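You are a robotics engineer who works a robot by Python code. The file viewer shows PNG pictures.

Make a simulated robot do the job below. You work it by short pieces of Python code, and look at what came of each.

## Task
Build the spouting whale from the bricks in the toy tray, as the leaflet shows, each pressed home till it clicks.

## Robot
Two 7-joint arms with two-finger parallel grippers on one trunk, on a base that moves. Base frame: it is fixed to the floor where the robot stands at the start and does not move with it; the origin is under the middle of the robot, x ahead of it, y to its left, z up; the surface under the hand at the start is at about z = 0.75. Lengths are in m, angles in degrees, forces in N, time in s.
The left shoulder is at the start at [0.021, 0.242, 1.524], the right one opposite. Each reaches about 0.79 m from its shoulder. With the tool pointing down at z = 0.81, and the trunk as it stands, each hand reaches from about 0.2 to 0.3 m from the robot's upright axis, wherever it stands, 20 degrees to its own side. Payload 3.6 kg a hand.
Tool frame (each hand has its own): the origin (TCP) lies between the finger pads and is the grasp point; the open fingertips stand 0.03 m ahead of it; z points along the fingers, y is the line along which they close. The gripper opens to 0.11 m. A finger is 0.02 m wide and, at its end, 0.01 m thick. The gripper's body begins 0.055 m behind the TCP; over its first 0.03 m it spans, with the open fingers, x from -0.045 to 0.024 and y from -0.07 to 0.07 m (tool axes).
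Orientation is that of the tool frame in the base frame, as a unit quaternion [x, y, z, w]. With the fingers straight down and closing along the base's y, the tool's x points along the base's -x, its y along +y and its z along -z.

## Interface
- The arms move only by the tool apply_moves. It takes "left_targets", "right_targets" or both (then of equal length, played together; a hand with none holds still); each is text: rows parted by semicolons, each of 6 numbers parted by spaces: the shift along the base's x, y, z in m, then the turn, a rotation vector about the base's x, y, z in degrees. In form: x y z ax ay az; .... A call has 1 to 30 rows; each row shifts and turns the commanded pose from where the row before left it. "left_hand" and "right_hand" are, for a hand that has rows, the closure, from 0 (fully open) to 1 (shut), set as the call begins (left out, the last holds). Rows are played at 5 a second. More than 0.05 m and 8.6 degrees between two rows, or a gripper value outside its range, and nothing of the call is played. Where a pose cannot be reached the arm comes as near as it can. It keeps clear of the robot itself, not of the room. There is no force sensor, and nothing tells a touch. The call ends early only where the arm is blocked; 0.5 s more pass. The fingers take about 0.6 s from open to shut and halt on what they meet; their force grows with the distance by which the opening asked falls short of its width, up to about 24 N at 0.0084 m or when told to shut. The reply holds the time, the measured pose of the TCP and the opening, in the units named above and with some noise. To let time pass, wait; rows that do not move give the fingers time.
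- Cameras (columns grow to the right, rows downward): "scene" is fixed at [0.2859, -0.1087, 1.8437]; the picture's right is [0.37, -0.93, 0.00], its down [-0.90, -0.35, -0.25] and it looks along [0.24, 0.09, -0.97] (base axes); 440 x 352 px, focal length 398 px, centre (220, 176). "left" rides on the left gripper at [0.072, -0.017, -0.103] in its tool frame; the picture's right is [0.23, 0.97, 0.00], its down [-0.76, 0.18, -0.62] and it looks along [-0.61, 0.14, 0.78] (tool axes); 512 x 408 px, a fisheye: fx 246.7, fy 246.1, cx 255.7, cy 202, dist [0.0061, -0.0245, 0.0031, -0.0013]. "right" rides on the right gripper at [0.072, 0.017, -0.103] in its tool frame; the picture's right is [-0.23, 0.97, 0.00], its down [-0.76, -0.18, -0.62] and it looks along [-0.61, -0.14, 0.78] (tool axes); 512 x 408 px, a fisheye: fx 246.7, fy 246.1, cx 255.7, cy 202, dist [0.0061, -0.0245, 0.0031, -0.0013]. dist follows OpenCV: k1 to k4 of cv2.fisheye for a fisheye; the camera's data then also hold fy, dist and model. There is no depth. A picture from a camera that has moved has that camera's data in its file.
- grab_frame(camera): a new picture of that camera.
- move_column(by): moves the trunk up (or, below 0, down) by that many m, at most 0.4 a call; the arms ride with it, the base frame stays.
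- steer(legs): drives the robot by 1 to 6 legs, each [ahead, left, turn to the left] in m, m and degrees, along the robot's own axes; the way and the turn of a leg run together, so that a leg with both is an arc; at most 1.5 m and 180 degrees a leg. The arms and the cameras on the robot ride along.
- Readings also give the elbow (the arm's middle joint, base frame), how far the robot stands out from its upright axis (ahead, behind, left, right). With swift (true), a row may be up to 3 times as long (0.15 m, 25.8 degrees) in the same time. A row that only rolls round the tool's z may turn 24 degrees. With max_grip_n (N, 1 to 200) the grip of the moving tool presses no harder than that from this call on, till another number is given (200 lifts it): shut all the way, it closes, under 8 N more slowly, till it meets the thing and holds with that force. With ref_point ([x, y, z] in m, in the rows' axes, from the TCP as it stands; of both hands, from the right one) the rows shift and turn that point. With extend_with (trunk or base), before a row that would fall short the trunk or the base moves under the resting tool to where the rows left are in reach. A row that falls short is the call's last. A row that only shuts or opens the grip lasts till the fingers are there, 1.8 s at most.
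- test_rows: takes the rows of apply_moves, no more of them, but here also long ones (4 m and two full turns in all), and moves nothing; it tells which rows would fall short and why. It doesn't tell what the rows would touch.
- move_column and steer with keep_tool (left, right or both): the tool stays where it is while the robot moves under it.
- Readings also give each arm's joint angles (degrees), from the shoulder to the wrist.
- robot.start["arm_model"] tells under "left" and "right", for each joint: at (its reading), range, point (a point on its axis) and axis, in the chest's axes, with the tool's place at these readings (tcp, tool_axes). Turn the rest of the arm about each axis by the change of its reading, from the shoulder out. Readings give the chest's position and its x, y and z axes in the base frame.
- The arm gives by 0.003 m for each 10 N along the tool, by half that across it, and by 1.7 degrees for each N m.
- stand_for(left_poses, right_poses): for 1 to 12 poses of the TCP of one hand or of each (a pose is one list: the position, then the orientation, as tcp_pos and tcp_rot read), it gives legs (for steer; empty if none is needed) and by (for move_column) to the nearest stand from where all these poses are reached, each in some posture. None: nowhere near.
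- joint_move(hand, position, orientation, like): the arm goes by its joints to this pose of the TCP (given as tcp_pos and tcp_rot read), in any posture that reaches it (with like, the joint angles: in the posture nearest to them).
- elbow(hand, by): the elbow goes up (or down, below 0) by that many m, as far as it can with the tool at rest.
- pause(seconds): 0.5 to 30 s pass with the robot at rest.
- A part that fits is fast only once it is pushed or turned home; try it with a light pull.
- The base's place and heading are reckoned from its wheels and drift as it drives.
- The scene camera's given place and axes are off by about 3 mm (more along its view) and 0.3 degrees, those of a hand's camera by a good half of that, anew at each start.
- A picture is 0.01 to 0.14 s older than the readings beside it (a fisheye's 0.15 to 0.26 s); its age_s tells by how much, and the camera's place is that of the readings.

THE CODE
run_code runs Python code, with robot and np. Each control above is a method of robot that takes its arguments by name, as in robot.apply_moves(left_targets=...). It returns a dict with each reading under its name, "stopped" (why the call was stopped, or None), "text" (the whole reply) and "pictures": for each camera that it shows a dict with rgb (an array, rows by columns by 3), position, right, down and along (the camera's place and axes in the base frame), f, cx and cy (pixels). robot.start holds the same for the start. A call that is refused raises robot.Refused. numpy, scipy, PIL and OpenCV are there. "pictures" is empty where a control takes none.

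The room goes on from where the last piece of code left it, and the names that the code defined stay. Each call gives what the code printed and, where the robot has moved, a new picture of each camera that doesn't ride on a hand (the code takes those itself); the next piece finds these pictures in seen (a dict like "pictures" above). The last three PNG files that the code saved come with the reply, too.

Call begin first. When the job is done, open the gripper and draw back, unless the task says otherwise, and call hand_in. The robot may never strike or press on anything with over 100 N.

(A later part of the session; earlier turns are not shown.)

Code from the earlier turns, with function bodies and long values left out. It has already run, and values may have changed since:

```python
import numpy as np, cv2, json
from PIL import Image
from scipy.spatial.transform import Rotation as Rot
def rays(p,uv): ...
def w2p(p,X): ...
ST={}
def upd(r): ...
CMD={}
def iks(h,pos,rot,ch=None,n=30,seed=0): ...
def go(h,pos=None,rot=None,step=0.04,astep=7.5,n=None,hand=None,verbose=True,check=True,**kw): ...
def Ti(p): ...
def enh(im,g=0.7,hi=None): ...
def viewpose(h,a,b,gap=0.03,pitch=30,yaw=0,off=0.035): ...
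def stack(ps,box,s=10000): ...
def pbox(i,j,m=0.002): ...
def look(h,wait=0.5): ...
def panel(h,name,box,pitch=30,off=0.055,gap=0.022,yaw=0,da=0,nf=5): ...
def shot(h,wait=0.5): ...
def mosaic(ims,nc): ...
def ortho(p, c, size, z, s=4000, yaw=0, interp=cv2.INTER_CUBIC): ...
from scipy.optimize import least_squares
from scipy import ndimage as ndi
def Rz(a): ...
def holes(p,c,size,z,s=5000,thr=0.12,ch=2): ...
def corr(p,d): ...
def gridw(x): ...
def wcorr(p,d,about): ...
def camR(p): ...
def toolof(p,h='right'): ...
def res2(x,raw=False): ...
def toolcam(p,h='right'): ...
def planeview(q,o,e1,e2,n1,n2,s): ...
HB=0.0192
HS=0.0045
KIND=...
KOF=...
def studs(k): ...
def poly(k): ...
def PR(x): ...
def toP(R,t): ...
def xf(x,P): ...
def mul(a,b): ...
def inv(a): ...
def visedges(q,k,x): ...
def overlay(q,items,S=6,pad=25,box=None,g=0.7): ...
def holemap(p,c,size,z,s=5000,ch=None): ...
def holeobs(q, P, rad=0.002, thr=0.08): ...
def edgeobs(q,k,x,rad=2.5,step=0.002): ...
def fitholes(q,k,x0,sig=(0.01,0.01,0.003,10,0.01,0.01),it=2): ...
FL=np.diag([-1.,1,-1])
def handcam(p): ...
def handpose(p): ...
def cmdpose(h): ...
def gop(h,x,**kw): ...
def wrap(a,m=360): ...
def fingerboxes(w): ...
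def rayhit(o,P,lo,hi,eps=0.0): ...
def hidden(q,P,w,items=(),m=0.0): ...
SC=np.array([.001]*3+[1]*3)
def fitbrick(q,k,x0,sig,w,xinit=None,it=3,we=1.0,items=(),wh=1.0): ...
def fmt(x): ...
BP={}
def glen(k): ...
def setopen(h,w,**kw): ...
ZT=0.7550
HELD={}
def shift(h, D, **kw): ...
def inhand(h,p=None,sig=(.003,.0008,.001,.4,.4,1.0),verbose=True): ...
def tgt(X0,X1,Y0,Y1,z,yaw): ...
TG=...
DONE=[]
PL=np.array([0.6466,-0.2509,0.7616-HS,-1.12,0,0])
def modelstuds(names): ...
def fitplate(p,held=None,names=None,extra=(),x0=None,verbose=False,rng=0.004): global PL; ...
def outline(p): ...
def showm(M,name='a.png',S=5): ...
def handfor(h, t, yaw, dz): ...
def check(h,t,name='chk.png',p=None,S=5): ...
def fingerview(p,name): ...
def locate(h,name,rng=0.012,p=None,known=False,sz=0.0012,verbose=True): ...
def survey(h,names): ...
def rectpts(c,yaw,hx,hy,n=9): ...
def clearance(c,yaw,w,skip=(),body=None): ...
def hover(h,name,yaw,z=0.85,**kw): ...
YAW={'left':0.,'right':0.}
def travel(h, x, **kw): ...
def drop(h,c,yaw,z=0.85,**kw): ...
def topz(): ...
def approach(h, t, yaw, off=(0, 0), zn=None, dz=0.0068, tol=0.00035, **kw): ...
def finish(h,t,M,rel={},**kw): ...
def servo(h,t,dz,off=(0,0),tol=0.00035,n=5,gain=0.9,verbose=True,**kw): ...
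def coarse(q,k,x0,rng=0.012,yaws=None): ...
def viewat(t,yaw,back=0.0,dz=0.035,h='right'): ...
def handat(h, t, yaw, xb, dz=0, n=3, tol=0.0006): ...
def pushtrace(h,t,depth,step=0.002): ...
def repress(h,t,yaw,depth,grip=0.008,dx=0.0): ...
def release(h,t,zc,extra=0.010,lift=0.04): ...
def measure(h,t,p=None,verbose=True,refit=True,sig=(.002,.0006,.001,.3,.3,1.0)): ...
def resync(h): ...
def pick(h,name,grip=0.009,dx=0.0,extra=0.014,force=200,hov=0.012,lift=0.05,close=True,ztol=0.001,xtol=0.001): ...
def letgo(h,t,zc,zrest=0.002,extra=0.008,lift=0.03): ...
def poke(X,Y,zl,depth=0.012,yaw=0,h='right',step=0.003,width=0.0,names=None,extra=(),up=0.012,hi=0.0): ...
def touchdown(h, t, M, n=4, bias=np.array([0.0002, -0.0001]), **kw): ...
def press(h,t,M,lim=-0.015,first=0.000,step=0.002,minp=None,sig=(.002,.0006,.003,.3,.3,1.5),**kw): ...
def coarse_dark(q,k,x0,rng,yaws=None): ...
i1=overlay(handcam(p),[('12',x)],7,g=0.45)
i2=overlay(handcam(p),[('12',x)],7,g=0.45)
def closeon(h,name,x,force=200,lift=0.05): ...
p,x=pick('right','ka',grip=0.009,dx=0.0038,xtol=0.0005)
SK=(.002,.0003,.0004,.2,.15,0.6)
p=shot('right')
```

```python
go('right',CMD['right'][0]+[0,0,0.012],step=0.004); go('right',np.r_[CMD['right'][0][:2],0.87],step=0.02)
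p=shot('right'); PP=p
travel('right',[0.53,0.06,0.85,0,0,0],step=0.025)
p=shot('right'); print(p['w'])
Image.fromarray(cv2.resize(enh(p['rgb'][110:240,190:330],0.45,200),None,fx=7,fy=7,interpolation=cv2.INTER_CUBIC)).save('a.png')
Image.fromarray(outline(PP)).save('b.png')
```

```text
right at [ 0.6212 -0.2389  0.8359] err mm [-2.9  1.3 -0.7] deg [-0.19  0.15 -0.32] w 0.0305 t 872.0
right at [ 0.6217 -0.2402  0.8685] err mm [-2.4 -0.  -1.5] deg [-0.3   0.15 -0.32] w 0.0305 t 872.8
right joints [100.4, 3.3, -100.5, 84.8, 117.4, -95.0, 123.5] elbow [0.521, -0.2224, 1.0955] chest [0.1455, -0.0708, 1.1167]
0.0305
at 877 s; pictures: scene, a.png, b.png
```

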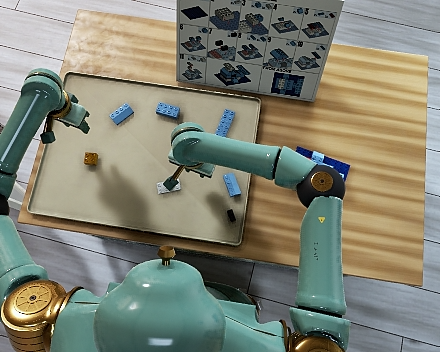

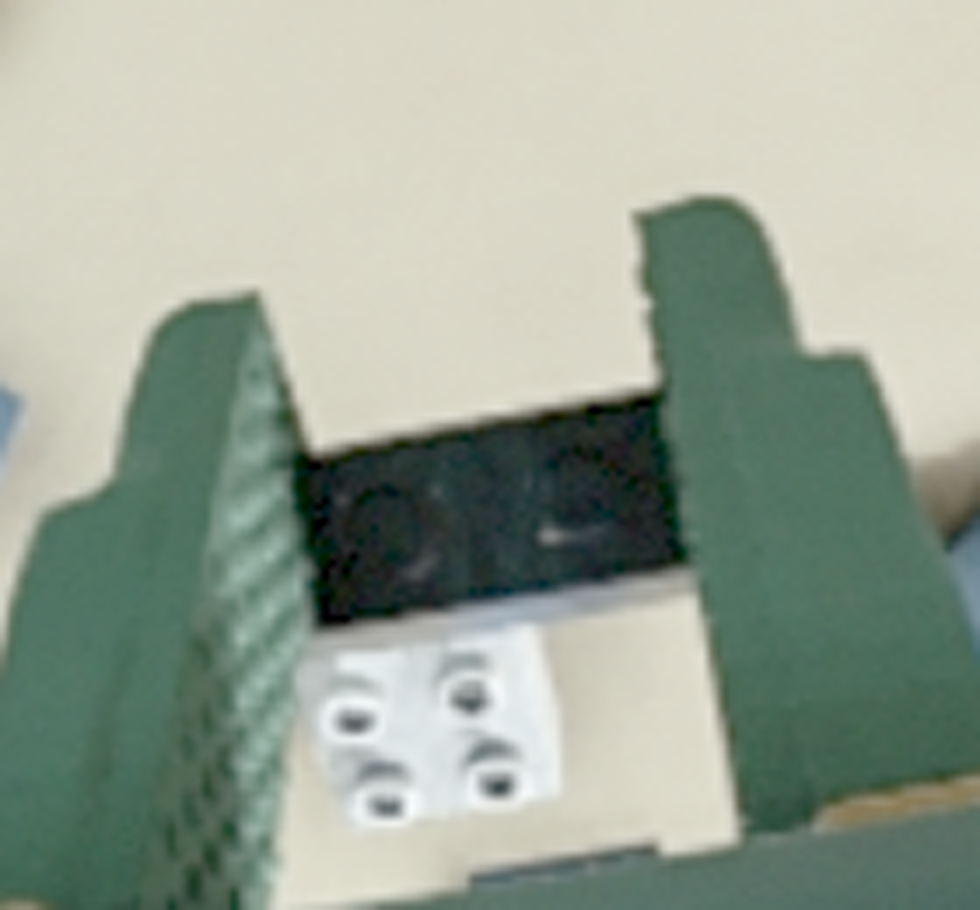

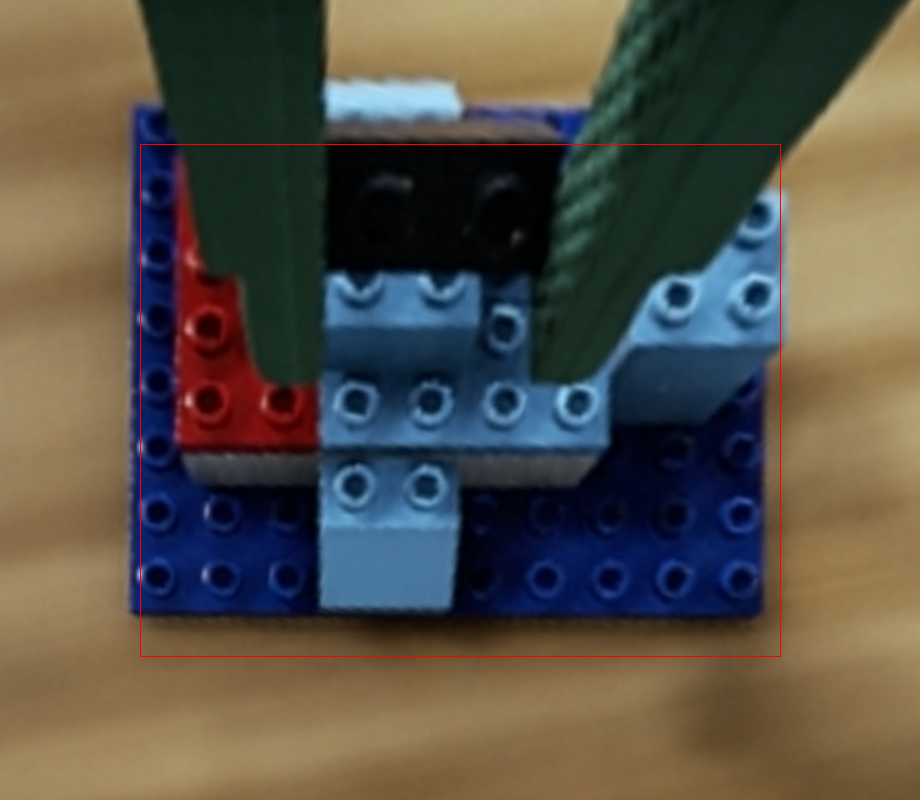

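```python
PL[:2]+=[0.0102,0.003]; xpl,info=fitplate(PP,verbose=True,extra=[])
q=handcam(p)
def px7(a): return (np.array(a,float)+0.5)/7-0.5+[190,110]
lines=[((-0.008,HB),[(330,452),(480,425),(640,396)]),((0.008,HB),[(340,625),(500,597),(670,567)]),((0.008,0.0),[(600,608),(680,592)])]
def dist(x):
    out=[]
    for (lx,lz),pts in lines:
        L=w2p(q,xf(x,np.stack([np.full(200,lx),np.linspace(-0.02,0.02,200),np.full(200,lz)],1)))
        for u in px7(pts):
            i=np.linalg.norm(L-u,axis=1).argmin(); i=min(i,198); t=L[i+1]-L[i]; t/=np.linalg.norm(t); out.append((u-L[i])@[-t[1],t[0]])
    return np.array(out)
for z0 in(-0.030,-0.026,-0.022,-0.018,-0.014):
    s=least_squares(lambda y:dist([y[0],-0.00035,z0,0,0,y[1]]),[0.015,-45],x_scale=[.001,1]); print(z0,s.x,np.round(s.fun,2))
s=least_squares(lambda y:dist([y[0],-0.00035,y[2],0,0,y[1]]),[0.015,-45,-0.022],x_scale=[.001,1,.001]); print(s.x,np.round(s.fun,2))
xk=np.array([s.x[0],-0.00035,s.x[2],0,0,s.x[1]])
Image.fromarray(overlay(q,[('12',xk)],8,g=0.45)).save('a.png')
```

```text
plate [658.76 -254.54 756.34 mm | yaw 0.48 tilt 0.01 -0.05] plate studs 28/37 med 0.15 moved 0.8
-0.03 [  0.0228 -43.5999] [ 0.89  1.24  1.41 -1.07 -0.95 -0.89 -0.35 -0.61]
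-0.026 [  0.0198 -43.0019] [ 1.43  1.79  1.96 -1.53 -1.42 -1.36 -0.56 -0.81]
-0.022 [  0.0169 -42.3737] [ 2.01  2.38  2.55 -2.03 -1.92 -1.87 -0.77 -1.02]
-0.018 [  0.014  -41.7124] [ 2.62  3.    3.18 -2.58 -2.48 -2.43 -0.98 -1.23]
-0.014 [  0.011  -41.0148] [ 3.28  3.66  3.85 -3.17 -3.08 -3.04 -1.19 -1.44]
[  0.0297 -44.9179  -0.0395] [-0.28  0.06  0.22 -0.12  0.02  0.09  0.13 -0.12]
at 877 s; pictures: a.png
```

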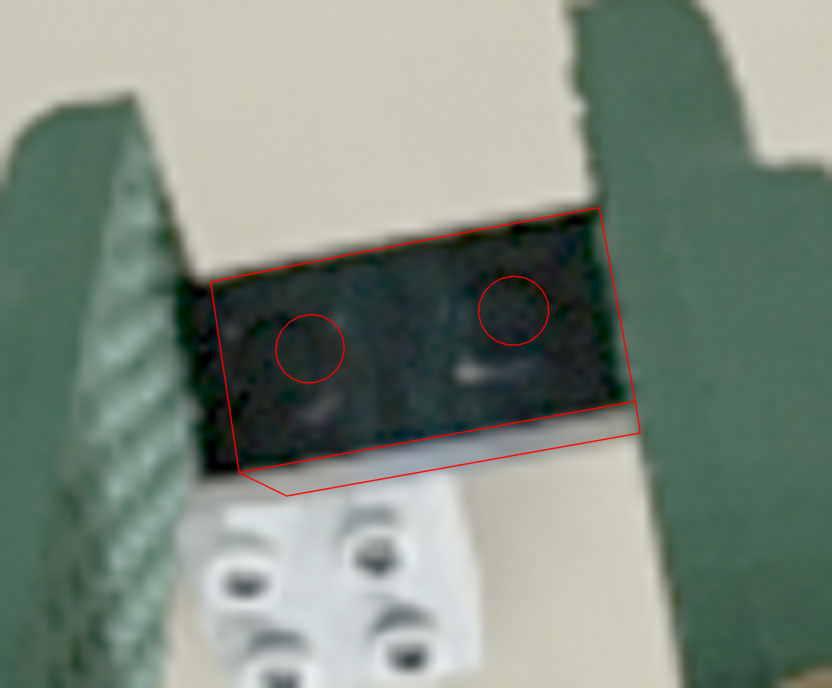

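```python
d=rays(q,px7([(303,460),(316,630)])); t=(-0.0160-q['position'][1])/d[:,1]; print(q['position']+d*t[:,None])
xk=np.array([0.020,-0.00035,-0.026,0,0,-43.]); print(xf(xk,[[-0.008,-0.016,HB],[0.008,-0.016,HB]]))
Image.fromarray(overlay(q,[('12',xk)],8,g=0.4)).save('a.png')
g=np.array([0.52,0.06,ZT+0.05,185,0,0]); g=mul(g,[0,0,0,0,0,-3]); Hh=mul(g,inv(xk)); print(fmt(Hh))
R,t=PR(Hh)
for m,qq,el in iks('right',t,Rot.from_matrix(R@FL),n=20)[:5]: print(round(m),np.round(qq),el)
```

```text
[[ 0.0051 -0.016  -0.0225]
 [ 0.0128 -0.016  -0.0082]]
[[ 0.0011 -0.0163 -0.0174]
 [ 0.0128 -0.0163 -0.0065]]
[518.64 59.53 837.77 mm | yaw -175.00 tilt 3.49 -39.85]
18 [ 44.  -5. -62. 104. 113. 140.  10.] [ 0.3744 -0.2109  0.8576]
16 [ 42.  -7. -60. 104. 111. 139.   8.] [ 0.3619 -0.2066  0.8518]
7 [  28.  -16.  -49.  104.   12. -126.  -91.] [ 0.2876 -0.1747  0.8354]
6 [  27.  -17.  -48.  104.   10. -125.  -92.] [ 0.2837 -0.1727  0.8353]
6 [ 124.  -17. -132.  104. -138.   77.  118.] [ 0.4655 -0.1319  1.1988]
at 877 s; pictures: a.png
```

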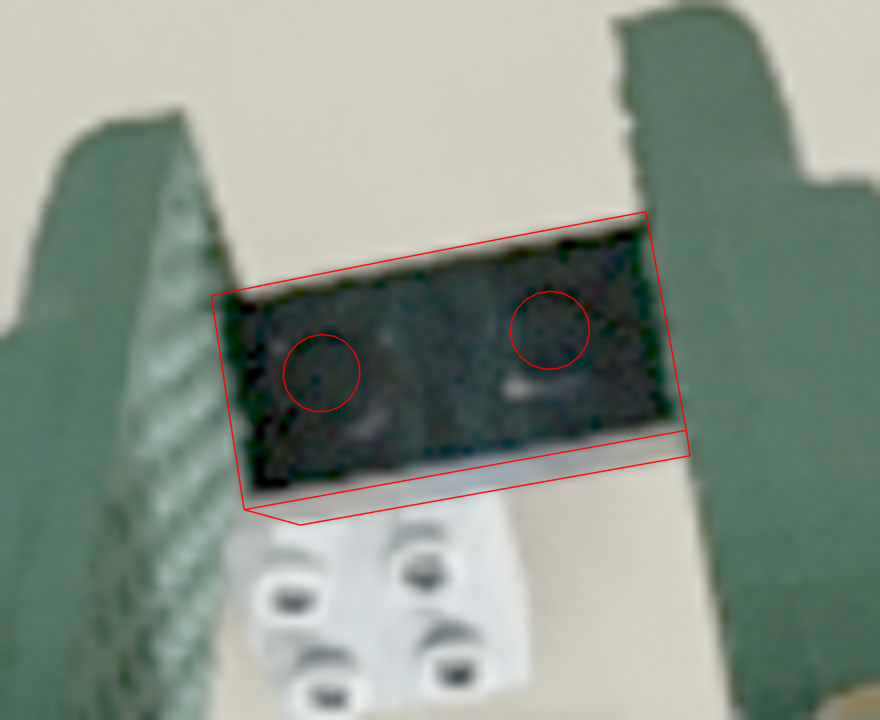

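```python
xk=np.array([0.0215,-0.00035,-0.0285,0,0,-43.])
travel('right',[0.53,0.06,0.86,200,0,0],step=0.025)
def kpose(z): return mul(mul(np.array([0.53,0.06,ZT+z,200,0,0]),[0,0,0,0,0,-3]),inv(xk))
r=gop('right',kpose(0.06),astep=5); print(ST['right_joint angles'],ST['right_elbow'])
r=gop('right',kpose(0.008),step=0.015)
p=shot('right'); i1=cv2.resize(enh(p['rgb'][110:240,190:330],0.45,200),None,fx=5,fy=5,interpolation=cv2.INTER_CUBIC)
print(fmt(mul(handpose(p),xk)))
Image.fromarray(i1).save('a.png')
```

```text
right joints [81.4, 2.8, -74.9, 85.4, 112.1, -126.0, -65.2] elbow [0.5026, -0.2256, 1.0056] chest [0.1474, -0.072, 1.1172]
right at [0.5267 0.0607 0.8522] err mm [-1.7  1.7  1.5] deg [ 0.36  0.29 -0.23] w 0.0305 t 885.5
[73.6, 8.5, -85.3, 110.1, 63.8, -120.6, -53.7] [0.4886, -0.2596, 0.9628]
right at [0.5271 0.0598 0.7973] err mm [-1.3  0.8 -1.4] deg [ 0.36  0.29 -0.23] w 0.0305 t 886.6
[528.45 60.81 762.40 mm | yaw -160.23 tilt -0.64 3.10]
at 887 s; pictures: scene, a.png
```

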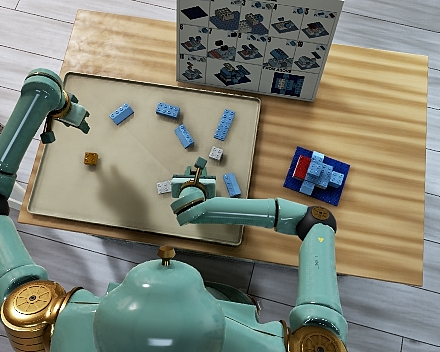

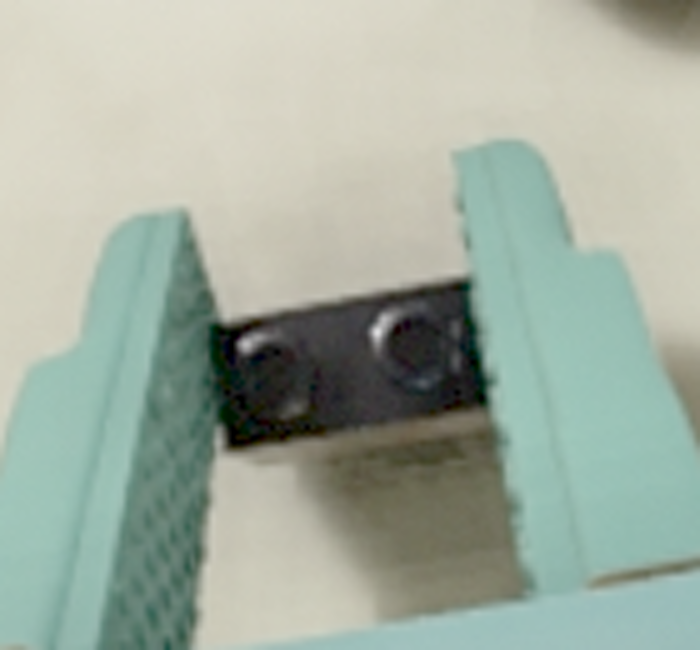

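```python
r=gop('right',kpose(-0.002),step=0.003); p=shot('right'); print(fmt(mul(handpose(p),xk)))
i1=cv2.resize(enh(p['rgb'][110:240,190:330],0.45,200),None,fx=4,fy=4,interpolation=cv2.INTER_CUBIC)
setopen('right',0.036); upd(robot.pause(seconds=0.5)); setopen('right',0.055); p=shot('right')
i2=cv2.resize(enh(p['rgb'][110:240,190:330],0.45,200),None,fx=4,fy=4,interpolation=cv2.INTER_CUBIC)
HELD.pop('right'); gop('right',kpose(0.06),step=0.02)
gop('right',np.array([0.53,0.06,0.86,200,0,0]),astep=5); YAW['right']=200
travel('right',[0.53,0.06,0.825,20,0,0])
BP['ka']=np.array([0.53,0.06,ZT,20,0,0]); p,x=locate('right','ka',0.008,known=True,sz=0.0004)
Image.fromarray(mosaic([i1,i2,overlay(handcam(p),[('12',x)],6,g=0.45)],3)).save('a.png')
```

```text
right at [0.5273 0.0592 0.7891] err mm [-1.1  0.2  0.4] deg [ 0.36  0.29 -0.23] w 0.0305 t 888.3
[528.55 60.83 753.50 mm | yaw -160.33 tilt -0.62 3.11]
right at [0.5263 0.0594 0.8518] err mm [-2.1  0.4  1.1] deg [ 0.34  0.43 -0.25] w 0.0548 t 892.3
right at [0.5277 0.0615 0.8619] err mm [-2.3  1.5  1.9] deg [ 0.05  0.36 -0.3 ] w 0.0548 t 894.3
right joints [93.9, 3.3, -97.0, 83.5, 112.0, -98.5, 104.5] elbow [0.5159, -0.2228, 1.0598] chest [0.1474, -0.0719, 1.1134]
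ka in hand frame [-1.52 -2.02 -70.15 mm | yaw -15.09 tilt 0.41 0.12] world [526.58 57.69 754.99 mm | yaw 4.85 tilt -0.00 -0.00] holes 0/2 -1.00 edges 29 0.25 score 1322.27
at 901 s; pictures: scene, a.png
```

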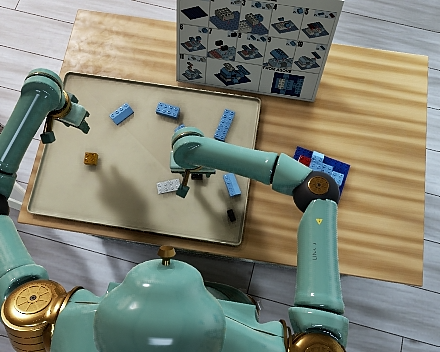

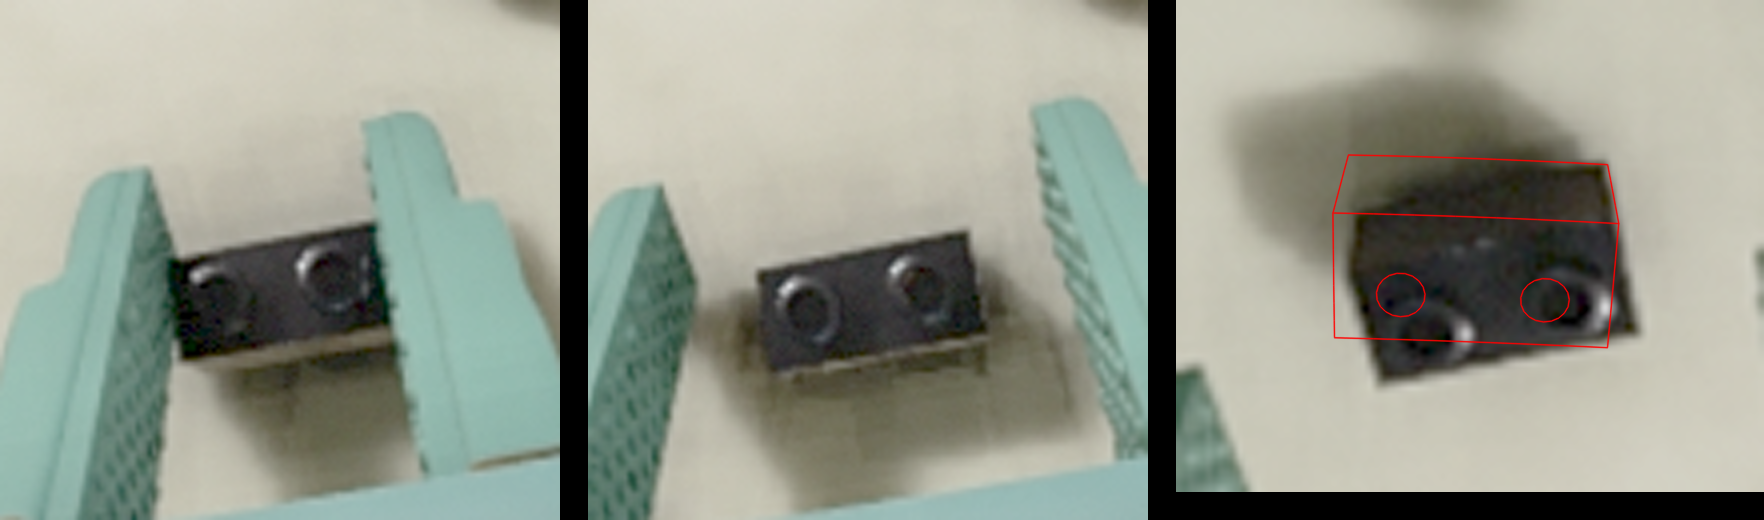

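```python
def silpts(q,k,x,step=0.0015):
    V,F,N=poly(k); R,t=PR(x); c=R.T@(q['position']-t); E={}
    for f,n in zip(F,N):
        if n@(c-V[f].mean(0))>0:
            for i in range(len(f)):
                key=tuple(sorted((f[i],f[(i+1)%len(f)]))); E[key]=E.get(key,0)+1
    P=[];Tn=[];Id=[]
    for j,((a,b),m) in enumerate(E.items()):
        if m!=1: continue
        L=np.linalg.norm(V[b]-V[a]); n=max(2,int(L/step)); s=(np.arange(n)+0.5)/n
        P.append(V[a]+(V[b]-V[a])*s[:,None]); Tn.append(np.tile((V[b]-V[a])/L,(n,1))); Id+=[j]*n
    return np.vstack(P),np.vstack(Tn),np.array(Id)
def silproj(q,k,x,P,Tn):
    u=w2p(q,xf(x,P)); t=w2p(q,xf(x,P+Tn*1e-4))-u; t/=np.linalg.norm(t,axis=1)[:,None]; n=np.stack([-t[:,1],t[:,0]],1)
    c=w2p(q,xf(x,[0,0,KIND[k][2]/2])); n*=np.sign(((u-c)*n).sum(1))[:,None]; return u,n
def gsamp(g,pp,order=1): return ndi.map_coordinates(g,[pp[...,1],pp[...,0]],order=order,mode='nearest')
def coarse_dark(q,k,x0,rng,yaws=None,w=None,ry=None):
    g=np.sqrt(q['rgb'].astype(float).mean(2)); best=(-1e9,); ry=rng if ry is None else ry
    DX,DY=np.meshgrid(np.arange(-rng,rng+1e-6,0.0005),np.arange(-ry,ry+1e-6,0.0005)); D=np.stack([DX.ravel(),DY.ravel(),0*DX.ravel()],1)
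    for yaw in (np.arange(0,180,3.) if yaws is None else yaws[::2]):
        x=np.r_[x0[:3],yaw,x0[4:]]; P,Tn,Id=silpts(q,k,x,0.002); m=~hidden(q,xf(x,P),q['w'],(),0.001); P,Tn=P[m],Tn[m]
        u0,n=silproj(q,k,x,P,Tn); U=w2p(q,xf(x,P)[None]+D[:,None])
        sc=np.clip(gsamp(g,U+n*0.9)-gsamp(g,U-n*1.5),-2,5).mean(1); i=sc.argmax()
        if sc[i]>best[0]: best=(sc[i],np.r_[x[:3]+D[i],x[3:]])
    return best[1],best[0]
def fitdark(q,k,x0,sig,w,xinit=None,items=(),it=3):
    x=np.array(x0 if xinit is None else xinit,float); x0=np.array(x0,float); sig=np.array(sig,float)
    g=(q['rgb'].astype(float)/255)**2.2; g=g.mean(2); ts=np.arange(-2.5,2.51,0.25)
    for i in range(it):
        P,Tn,Id=silpts(q,k,x); m=~hidden(q,xf(x,P),w,items,0.0015); P,Tn,Id=P[m],Tn[m],Id[m]
        u,n=silproj(q,k,x,P,Tn); pp=u[:,None]+n[:,None]*ts[None,:,None]; t=np.stack([-n[:,1],n[:,0]],1)[:,None]
        d=sum(gsamp(g,pp+n[:,None]*0.6+t*a,3)-gsamp(g,pp-n[:,None]*0.6+t*a,3) for a in(-1,0,1))/3; j=d.argmax(1); I=np.arange(len(j))
        ok=(j>0)&(j<len(ts)-1)&(d[I,j]>0.004); j=np.clip(j,1,len(ts)-2)
        o=ts[j]+0.25*(d[I,j-1]-d[I,j+1])/2/(d[I,j-1]-2*d[I,j]+d[I,j+1]-1e-12)
        U=(u+n*o[:,None])[ok]; n=n[ok]; P=P[ok]; Id=Id[ok]; cnt=np.bincount(Id,minlength=30)[Id]; We=np.minimum(1,d[I,j][ok]/0.02)/0.3/np.sqrt(np.maximum(cnt,4)/2.5)
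        def f(y):
            r=((w2p(q,xf(y,P))-U)*n).sum(1)*We; return np.r_[np.sign(r)*np.sqrt(2*np.log1p(r*r/2)),(y-x0)/sig]
        x=least_squares(f,x,x_scale=SC).x
    r=((w2p(q,xf(x,P))-U)*n).sum(1)
    if len(P)<12: raise RuntimeError('black fit has too few edge points')
    return x,'sil %d '%len(P)+' '.join('%.2f'%np.median(r[Id==j]) for j in np.unique(Id))
_fitbrick=fitbrick
def fitbrick(q,k,x0,sig,w,xinit=None,items=(),**kw):
    if k=='12': return fitdark(q,k,x0,sig,w,xinit,items)
    return _fitbrick(q,k,x0,sig,w,xinit=xinit,items=items,**kw)
BP['ka']=np.array([0.53,0.06,ZT,20,0,0]); p,x=locate('right','ka',0.008,p=p,known=True,sz=0.0004); i1=overlay(handcam(p),[('12',x)],7,g=0.45)
_,x2=locate('right','ka',0.004,p=p,known=True,sz=0.01)
setopen('right',0.046)
hover('right','ka',20,z=0.805)
p,x=locate('right','ka',0.004,known=True,sz=0.0004); i2=overlay(handcam(p),[('12',x)],7,g=0.45); B_=BP['ka'].copy()
_,x2=locate('right','ka',0.004,p=p,known=True,sz=0.01); BP['ka']=B_
Image.fromarray(mosaic([i1,i2],2)).save('a.png')
```

```text
ka in hand frame [1.84 -0.34 -69.75 mm | yaw 0.55 tilt 0.43 0.12] world [529.16 60.42 755.39 mm | yaw 20.49 tilt 0.02 0.01] sil 69 -0.10 -0.23 -0.05 -0.21 0.01 -0.48 score 4.03
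ka in hand frame [1.21 -0.21 -68.40 mm | yaw 0.09 tilt 0.40 0.12] world [528.52 60.34 756.73 mm | yaw 20.03 tilt -0.00 -0.00] sil 69 0.02 -0.02 0.03 -0.03 0.04 -0.26 score 4.05
hover ka yaw 20.0 clear [(np.float64(16.3), 'wp'), (np.float64(40.9), 's24c'), (np.float64(44.3), 'w22')]
right joints [91.5, 2.8, -97.7, 82.1, 109.3, -96.9, 103.1] elbow [0.5107, -0.2232, 1.0473] chest [0.1473, -0.0719, 1.1134]
ka in hand frame [3.62 -0.84 -48.47 mm | yaw -0.17 tilt 0.47 -0.03] world [529.26 59.47 755.09 mm | yaw 19.66 tilt 0.00 0.00] sil 67 0.07 -0.10 0.02 -0.05 -0.01 -0.27 score 4.02
ka in hand frame [3.52 -0.82 -48.28 mm | yaw -0.24 tilt 0.46 -0.03] world [529.15 59.45 755.27 mm | yaw 19.58 tilt -0.00 0.00] sil 67 0.09 -0.08 -0.01 -0.01 0.01 -0.24 score 4.04
at 902 s; pictures: scene, a.png
```

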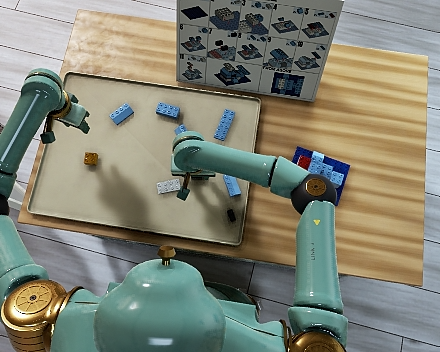

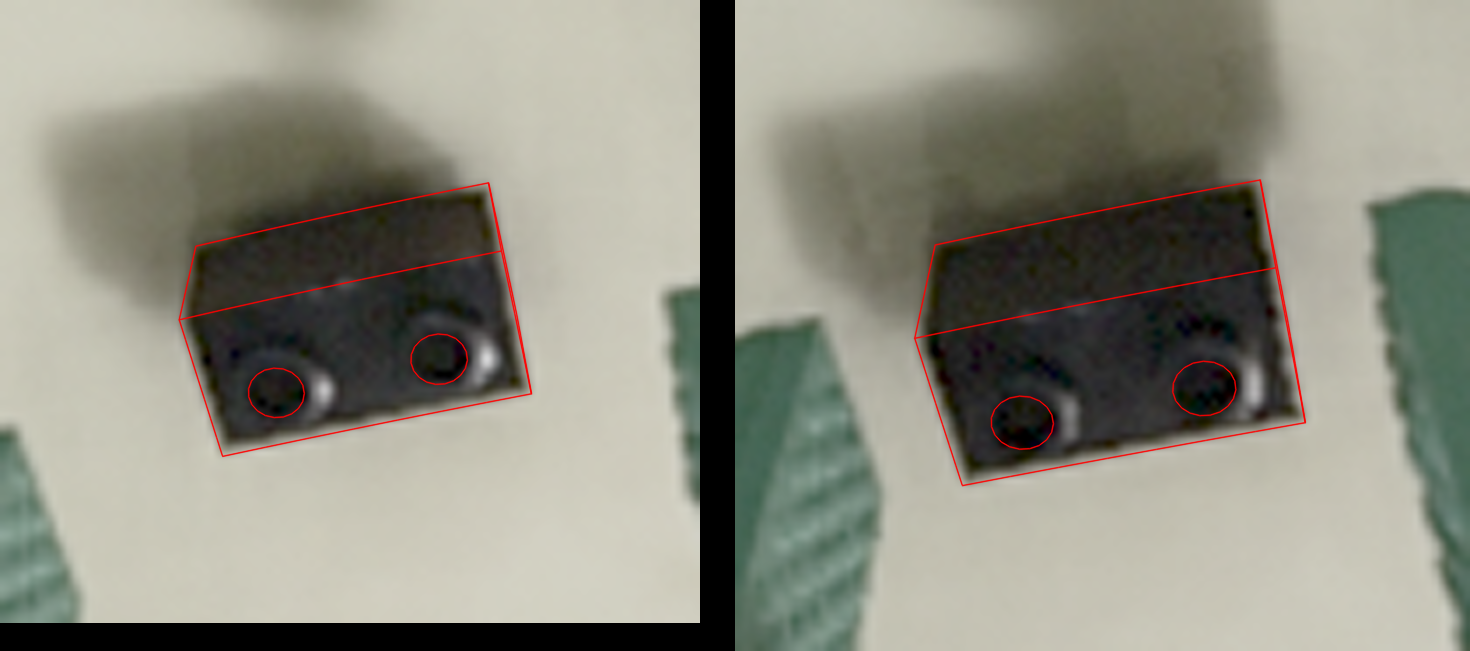

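```python
p,x=pick('right','ka',grip=0.009,dx=0.0038,xtol=0.0005,close=False)
Image.fromarray(overlay(handcam(p),[('12',x)],6,g=0.45)).save('a.png')
assert abs(x[0]-0.0038)<0.001 and abs(wrap(x[3],180))<2
p,x=closeon('right','ka',x)
```

```text
pick ka [6.60 -0.42 -61.49 mm | yaw 0.79 tilt 0.45 -0.04]
  pick ka [3.92 -0.29 -39.87 mm | yaw 0.51 tilt 0.46 -0.08]
  pick ka [3.77 -0.22 -34.48 mm | yaw -0.31 tilt 0.48 -0.05]
held ka [3.60 -0.35 -34.37 mm | yaw -0.05 tilt 0.01 0.10] tip above underside 8.1 sil 39 -0.10 -0.12 w 0.031
at 911 s; pictures: scene, a.png, held.png
```

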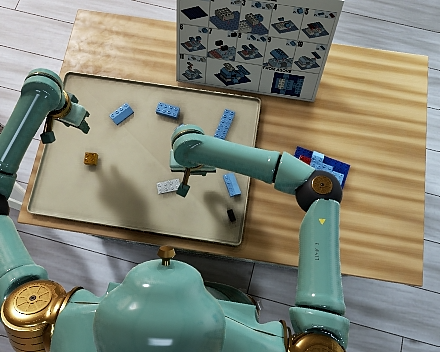

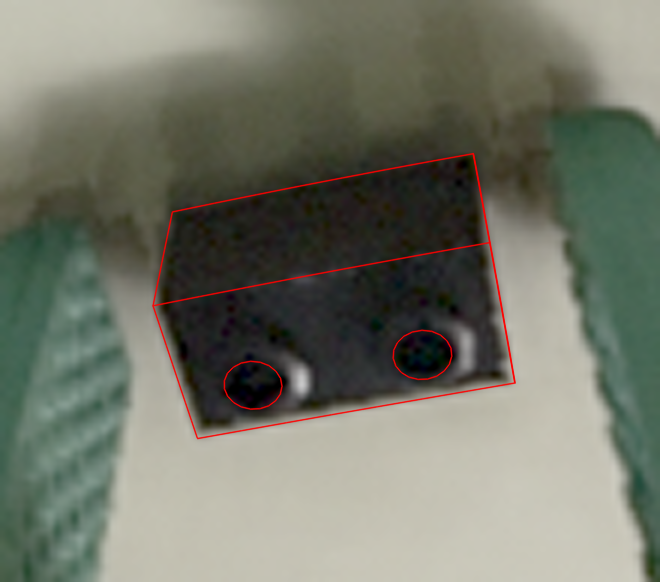

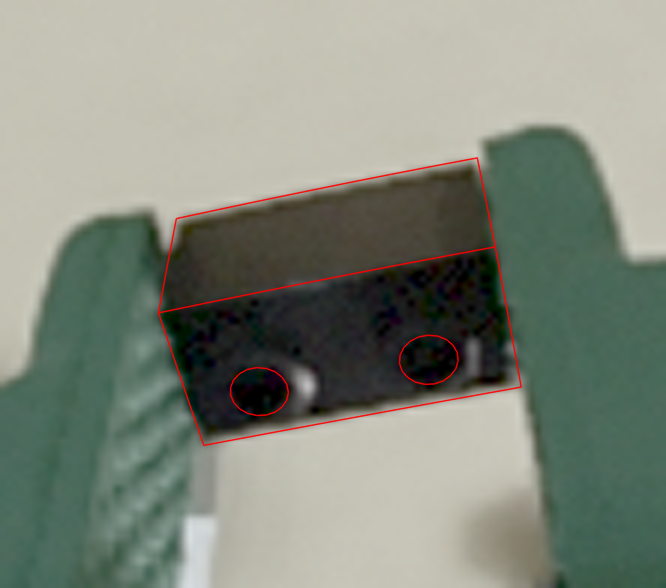

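```python
M=approach('right','K2',0,off=(-0.0018,0),zn=HB+HS,refit=False)
M2=measure('right','K2',sig=SK)
```

```text
right joints [96.5, 52.7, -92.4, 103.3, 115.9, -101.1, 94.7] elbow [0.4717, -0.4807, 1.0882] chest [0.146, -0.0709, 1.1173]
plate [658.09 -254.01 757.75 mm | yaw 0.61 tilt -0.02 -0.17] plate studs 34/34 med 0.13 moved 0.9
K2 err [-4.21 0.44 27.54 mm | yaw -0.22 tilt -0.16 0.00] | in hand [3.60 -0.35 -34.37 mm | yaw -0.05 tilt 0.01 0.10] plate studs 29/31 med 0.16
K2 err [-2.48 -0.05 28.16 mm | yaw -0.20 tilt -0.15 -0.05] | in hand [3.60 -0.35 -34.37 mm | yaw -0.05 tilt 0.01 0.10] plate studs 30/31 med 0.16
K2 err [-1.71 0.18 27.24 mm | yaw 0.26 tilt -0.18 0.08] | in hand [3.60 -0.35 -34.37 mm | yaw -0.05 tilt 0.01 0.10] plate studs 30/31 med 0.14
K2 err [-1.14 -0.09 7.18 mm | yaw 0.34 tilt -0.13 -0.10] | in hand [3.60 -0.35 -34.37 mm | yaw -0.05 tilt 0.01 0.10] plate studs 26/26 med 0.18
K2 err [-0.26 0.06 7.00 mm | yaw -0.20 tilt -0.13 -0.07] | in hand [3.60 -0.35 -34.37 mm | yaw -0.05 tilt 0.01 0.10] plate studs 24/26 med 0.16
K2 err [-0.14 0.12 7.07 mm | yaw -0.17 tilt -0.14 -0.09] | in hand [3.60 -0.35 -34.37 mm | yaw -0.05 tilt 0.01 0.10] plate studs 25/26 med 0.14
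K2 err [0.40 0.37 6.51 mm | yaw 0.27 tilt 0.30 0.19] | in hand [3.60 -0.35 -34.37 mm | yaw -0.05 tilt 0.01 0.10] plate studs 23/25 med 0.17
K2 err [0.50 0.20 7.18 mm | yaw -0.12 tilt 0.05 -0.18] | in hand [3.60 -0.35 -34.37 mm | yaw -0.05 tilt 0.01 0.10] plate studs 27/29 med 0.19
K2 err [0.22 0.01 6.16 mm | yaw 0.03 tilt 0.11 -0.26] | in hand [3.60 -0.35 -34.37 mm | yaw -0.05 tilt 0.01 0.10] plate studs 22/26 med 0.13
K2 err [0.28 0.05 6.18 mm | yaw 0.00 tilt 0.13 -0.26] | in hand [3.60 -0.35 -34.37 mm | yaw -0.07 tilt 0.02 0.09] plate studs 24/26 med 0.13
at 924 s; pictures: scene, outline.png, a.png
```

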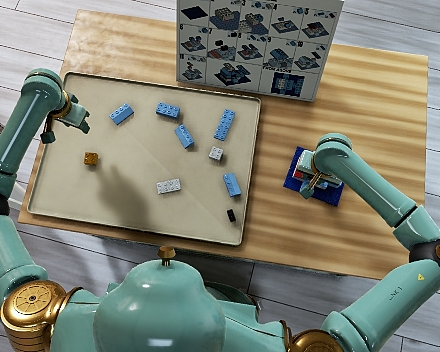

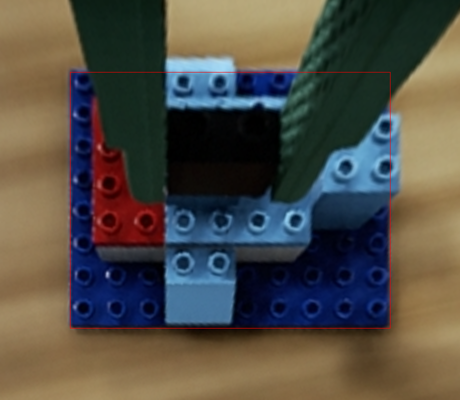

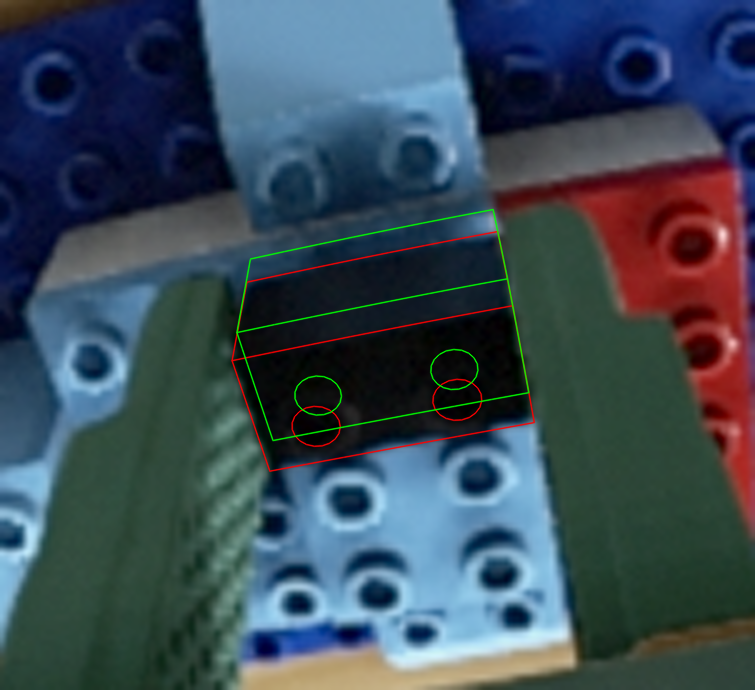

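```python
ok,zc,M=press('right','K2',M,lim=-0.008,minp=-0.006,refit=False)
M2=measure('right','K2',sig=(.002,.0003,.002,.2,.15,0.6))
```

```text
touch cmd 2.2 [1.00 -0.18 2.35 mm | yaw -0.00 tilt 0.11 -0.23]
cmd 0.0 err [1.00 -0.17 1.59 mm | yaw -0.04 tilt 0.10 -0.20] seat z -35.95 held x 3.60 z -34.37 tilt 0.1
cmd -2.0 err [1.03 -0.21 -0.14 mm | yaw -0.01 tilt 0.20 -0.35] seat z -34.22 held x 3.60 z -34.37 tilt 0.1
cmd -4.0 err [0.99 -0.21 -1.17 mm | yaw -0.04 tilt 0.04 -0.39] seat z -33.19 held x 3.60 z -34.37 tilt 0.1
cmd -6.0 err [0.97 -0.19 -1.16 mm | yaw -0.04 tilt 0.06 -0.49] seat z -33.20 held x 3.60 z -34.37 tilt 0.1
Traceback (most recent call last):
  File "code85", line 3, in <module>
    M2=measure('right','K2',sig=(.002,.0003,.002,.2,.15,0.6))
  File "code59", line 5, in measure
    if refit: xb,_=fitbrick(handcam(p),k,xb,sig,p['w'],items=[(TG[n][0],mul(xpl,TG[n][1])) for n in DONE])
                   ~~~~~~~~^^^^^^^^^^^^^^^^^^^^^^^^^^^^^^^^^^^^^^^^^^^^^^^^^^^^^^^^^^^^^^^^^^^^^^^^^^^^^^^
  File "code82", line 45, in fitbrick
    if k=='12': return fitdark(q,k,x0,sig,w,xinit,items)
                       ~~~~~~~^^^^^^^^^^^^^^^^^^^^^^^^^^
  File "code82", line 41, in fitdark
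    if len(P)<12: raise RuntimeError('black fit has too few edge points')
                  ^^^^^^^^^^^^^^^^^^^^^^^^^^^^^^^^^^^^^^^^^^^^^^^^^^^^^^^
RuntimeError: black fit has too few edge points
at 930 s; pictures: scene, a.png
```

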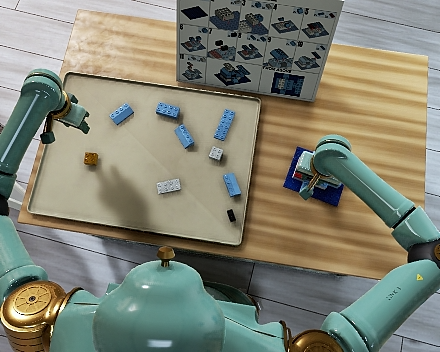

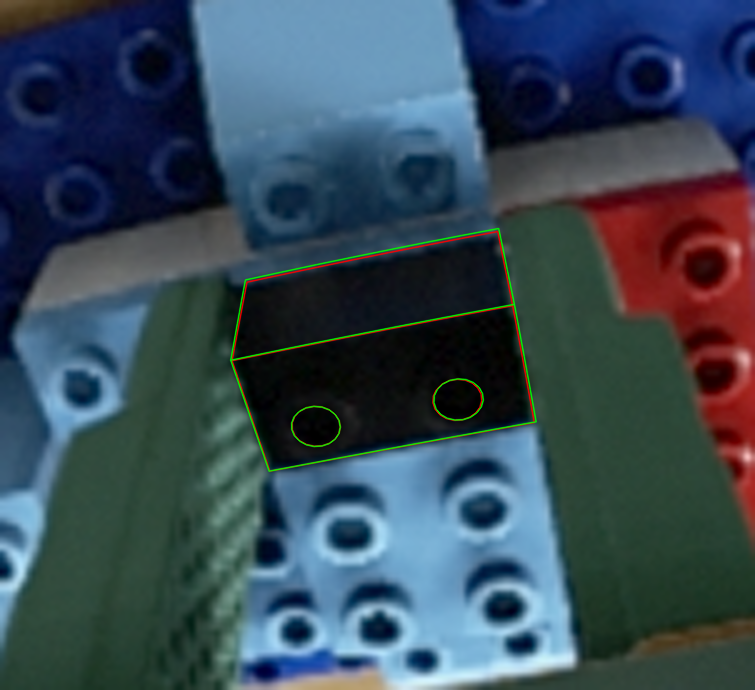

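```python
letgo('right','K2',zc,zrest=-0.002)
p=shot('right'); xpl,_=fitplate(p,extra=['K2']); Image.fromarray(overlay(handcam(p),[('12',mul(xpl,TG['K2'][1]))],6,40,g=0.5)).save('b.png')
poke(4,2.35,7,depth=0.008,step=0.002,extra=['K2'],hi=0.002)
DONE.append('K2')
go('right',np.r_[CMD['right'][0][:2],0.87]); setopen('right',0.046)
p=shot('right'); xpl,_=fitplate(p); Image.fromarray(overlay(handcam(p),[('12',mul(xpl,TG['K2'][1]))],6,40,g=0.5)).save('c.png')
for y in(-49,131): print(y,clearance(BP['kb'],y,0.046,['kb']))
```

```text
poke 4 2.35 tip over seated stud top (cmd:mm) -1:0.06 -3:-0.13 -5:-0.19 -7:-0.25 -8:-0.28 | back at -3: -0.16 xy [-0.3  0.4]
right at [ 0.6303 -0.2394  0.8709] err mm [-2.8  1.4  0.9] deg [-0.02 -0.12 -0.14] w 0.0001 t 946.1
-49 [(np.float64(11.0), 'rim'), (np.float64(15.8), 's24c'), (np.float64(35.4), 'rim')]
131 [(np.float64(11.0), 'rim'), (np.float64(15.8), 's24c'), (np.float64(35.4), 'rim')]
at 947 s; pictures: scene, b.png, c.png
```

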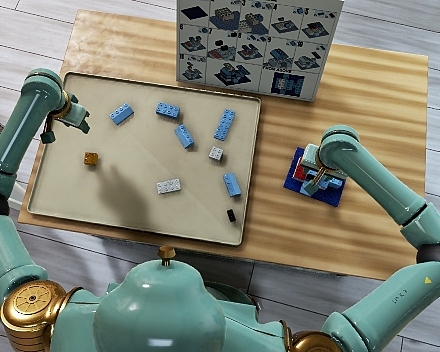

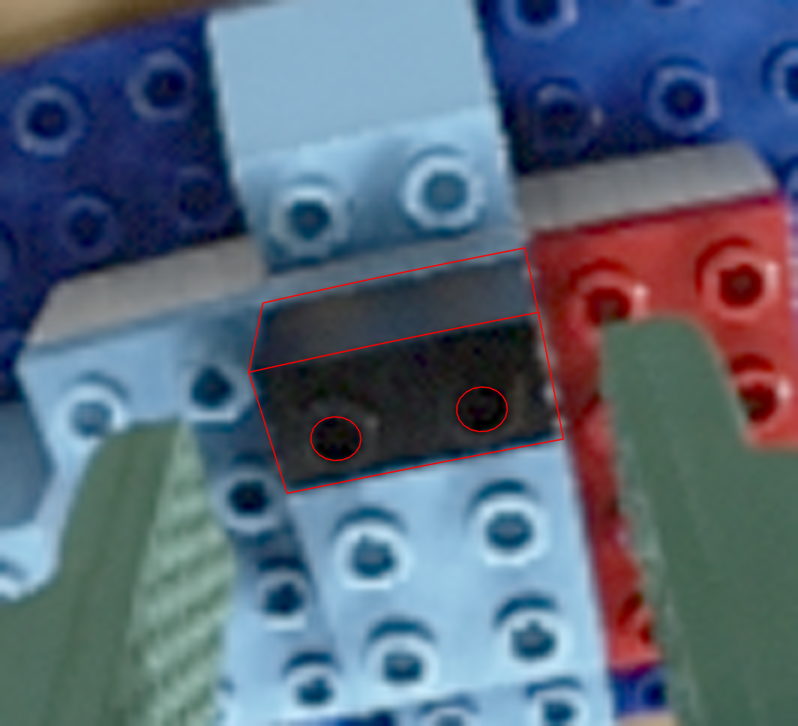

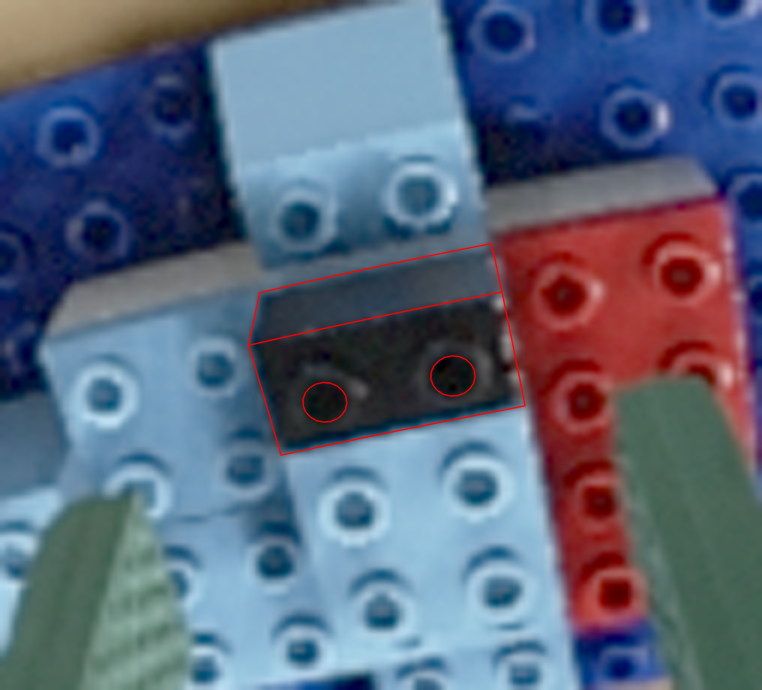

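```python
_modelstuds=modelstuds
def modelstuds(names):
    P,own=_modelstuds(names); m=~np.isin(own,['K1','K2']); return P[m],own[m]
resync('right')
hover('right','kb',131,z=0.825)
p,x=locate('right','kb',0.008,known=True,sz=0.0006); i1=overlay(handcam(p),[('12',x)],6,g=0.45)
assert abs(wrap(x[3],180))<4
p,x=pick('right','kb',grip=0.0105,dx=-0.0042,xtol=0.0005,close=False)
Image.fromarray(mosaic([i1,overlay(handcam(p),[('12',x)],6,g=0.45)],2)).save('a.png')
```

```text
resync [-2.1  1.5  0.7]
hover kb yaw 131.3 clear [(np.float64(10.9), 'rim'), (np.float64(15.8), 's24c'), (np.float64(35.4), 'rim')]
right joints [84.1, 27.3, -90.2, 120.5, 107.4, -110.7, 10.4] elbow [0.5126, -0.3575, 1.0198] chest [0.1457, -0.071, 1.1175]
kb in hand frame [3.42 -0.65 -70.17 mm | yaw -0.20 tilt 0.03 0.05] world [459.15 -69.48 755.31 mm | yaw 130.87 tilt 0.00 -0.00] sil 72 -0.04 -0.14 -0.04 0.12 -0.12 -0.03 score 4.38
  pick kb [-3.76 -1.80 -63.08 mm | yaw 0.63 tilt -0.11 0.09]
  pick kb [-4.63 -0.95 -39.09 mm | yaw 0.03 tilt 0.36 -0.02]
  pick kb [-4.18 0.47 -36.63 mm | yaw -0.22 tilt 0.35 -0.13]
at 957 s; pictures: scene, a.png
```

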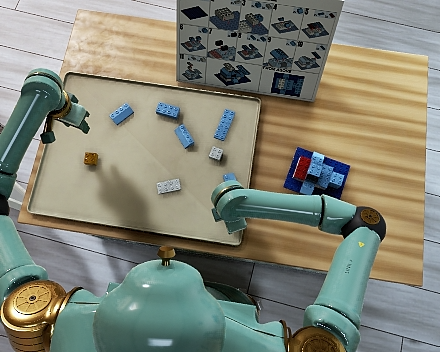

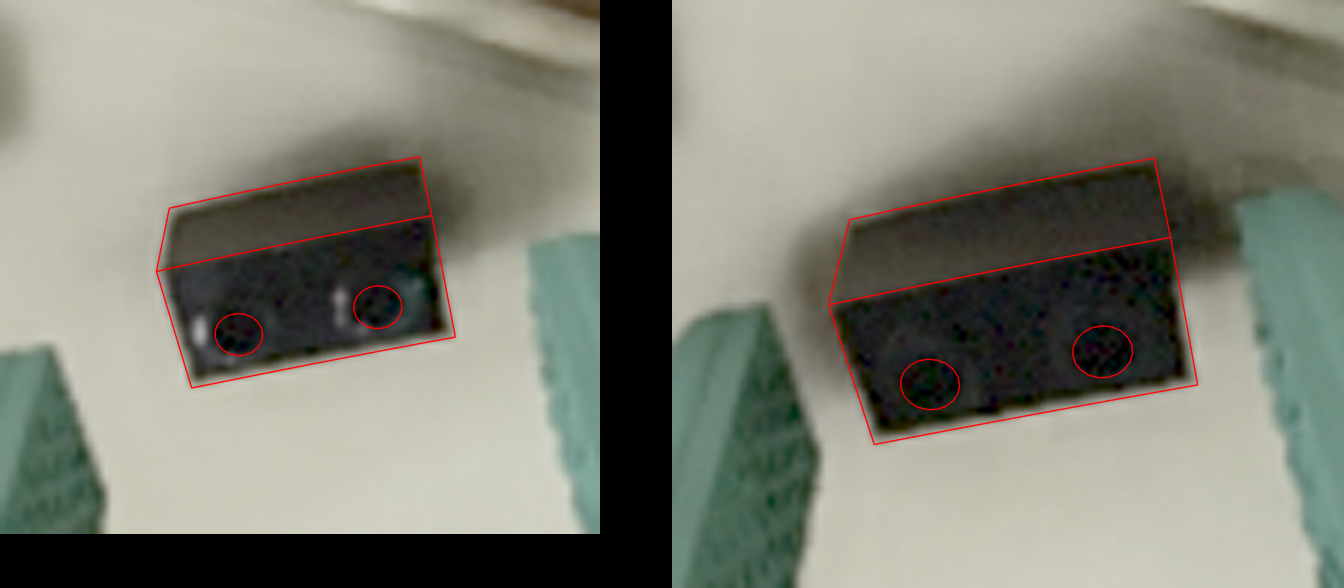

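```python
p,x=closeon('right','kb',x)
assert abs(x[0]+0.0042)<0.001 and p['w']<0.0313
M=approach('right','K1',0,off=(0.0022,0),zn=HB+HS,refit=False)
```

```text
held kb [-4.11 -0.31 -36.77 mm | yaw 0.04 tilt 0.02 -0.28] tip above underside 10.5 sil 63 0.02 0.02 0.01 0.09 w 0.0308
right joints [98.9, 46.9, -94.4, 88.2, 117.9, -99.5, 84.6] elbow [0.4903, -0.4559, 1.0963] chest [0.1468, -0.0724, 1.1165]
plate [656.95 -255.85 756.86 mm | yaw 0.62 tilt -0.01 0.13] plate studs 54/55 med 0.12 moved 0.1
K1 err [1.46 -0.58 27.52 mm | yaw -0.32 tilt -0.26 -0.04] | in hand [-4.11 -0.31 -36.77 mm | yaw 0.04 tilt 0.02 -0.28] plate studs 51/54 med 0.12
K1 err [1.57 -0.69 27.69 mm | yaw -0.34 tilt -0.25 -0.05] | in hand [-4.11 -0.31 -36.77 mm | yaw 0.04 tilt 0.02 -0.28] plate studs 52/54 med 0.16
K1 err [3.44 -0.99 28.21 mm | yaw 0.18 tilt 0.42 -0.34] | in hand [-4.11 -0.31 -36.77 mm | yaw 0.04 tilt 0.02 -0.28] plate studs 54/54 med 0.16
K1 err [2.59 -0.60 27.51 mm | yaw 0.14 tilt 0.21 0.17] | in hand [-4.11 -0.31 -36.77 mm | yaw 0.04 tilt 0.02 -0.28] plate studs 54/55 med 0.16
K1 err [2.29 0.17 6.33 mm | yaw 0.14 tilt 0.14 0.19] | in hand [-4.11 -0.31 -36.77 mm | yaw 0.04 tilt 0.02 -0.28] plate studs 42/46 med 0.17
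K1 err [0.99 -0.49 6.69 mm | yaw -0.36 tilt -0.36 0.03] | in hand [-4.11 -0.31 -36.77 mm | yaw 0.04 tilt 0.02 -0.28] plate studs 44/46 med 0.21
K1 err [0.56 -0.52 7.19 mm | yaw 0.17 tilt 0.18 0.27] | in hand [-4.11 -0.31 -36.77 mm | yaw 0.04 tilt 0.02 -0.28] plate studs 42/46 med 0.18
K1 err [0.37 0.25 6.86 mm | yaw 0.14 tilt -0.20 -0.34] | in hand [-4.11 -0.31 -36.77 mm | yaw 0.04 tilt 0.02 -0.28] plate studs 44/46 med 0.19
K1 err [0.41 0.18 6.88 mm | yaw 0.15 tilt -0.17 -0.38] | in hand [-4.11 -0.31 -36.77 mm | yaw 0.04 tilt 0.02 -0.28] plate studs 44/46 med 0.18
K1 err [-0.06 0.06 6.28 mm | yaw -0.36 tilt 0.14 0.33] | in hand [-4.11 -0.31 -36.77 mm | yaw 0.04 tilt 0.02 -0.28] plate studs 45/47 med 0.19
K1 err [0.92 -0.57 6.75 mm | yaw 0.18 tilt 0.30 -0.18] | in hand [-4.11 -0.31 -36.77 mm | yaw 0.04 tilt 0.02 -0.28] plate studs 44/46 med 0.21
at 978 s; pictures: scene, held.png, outline.png, a.png
```

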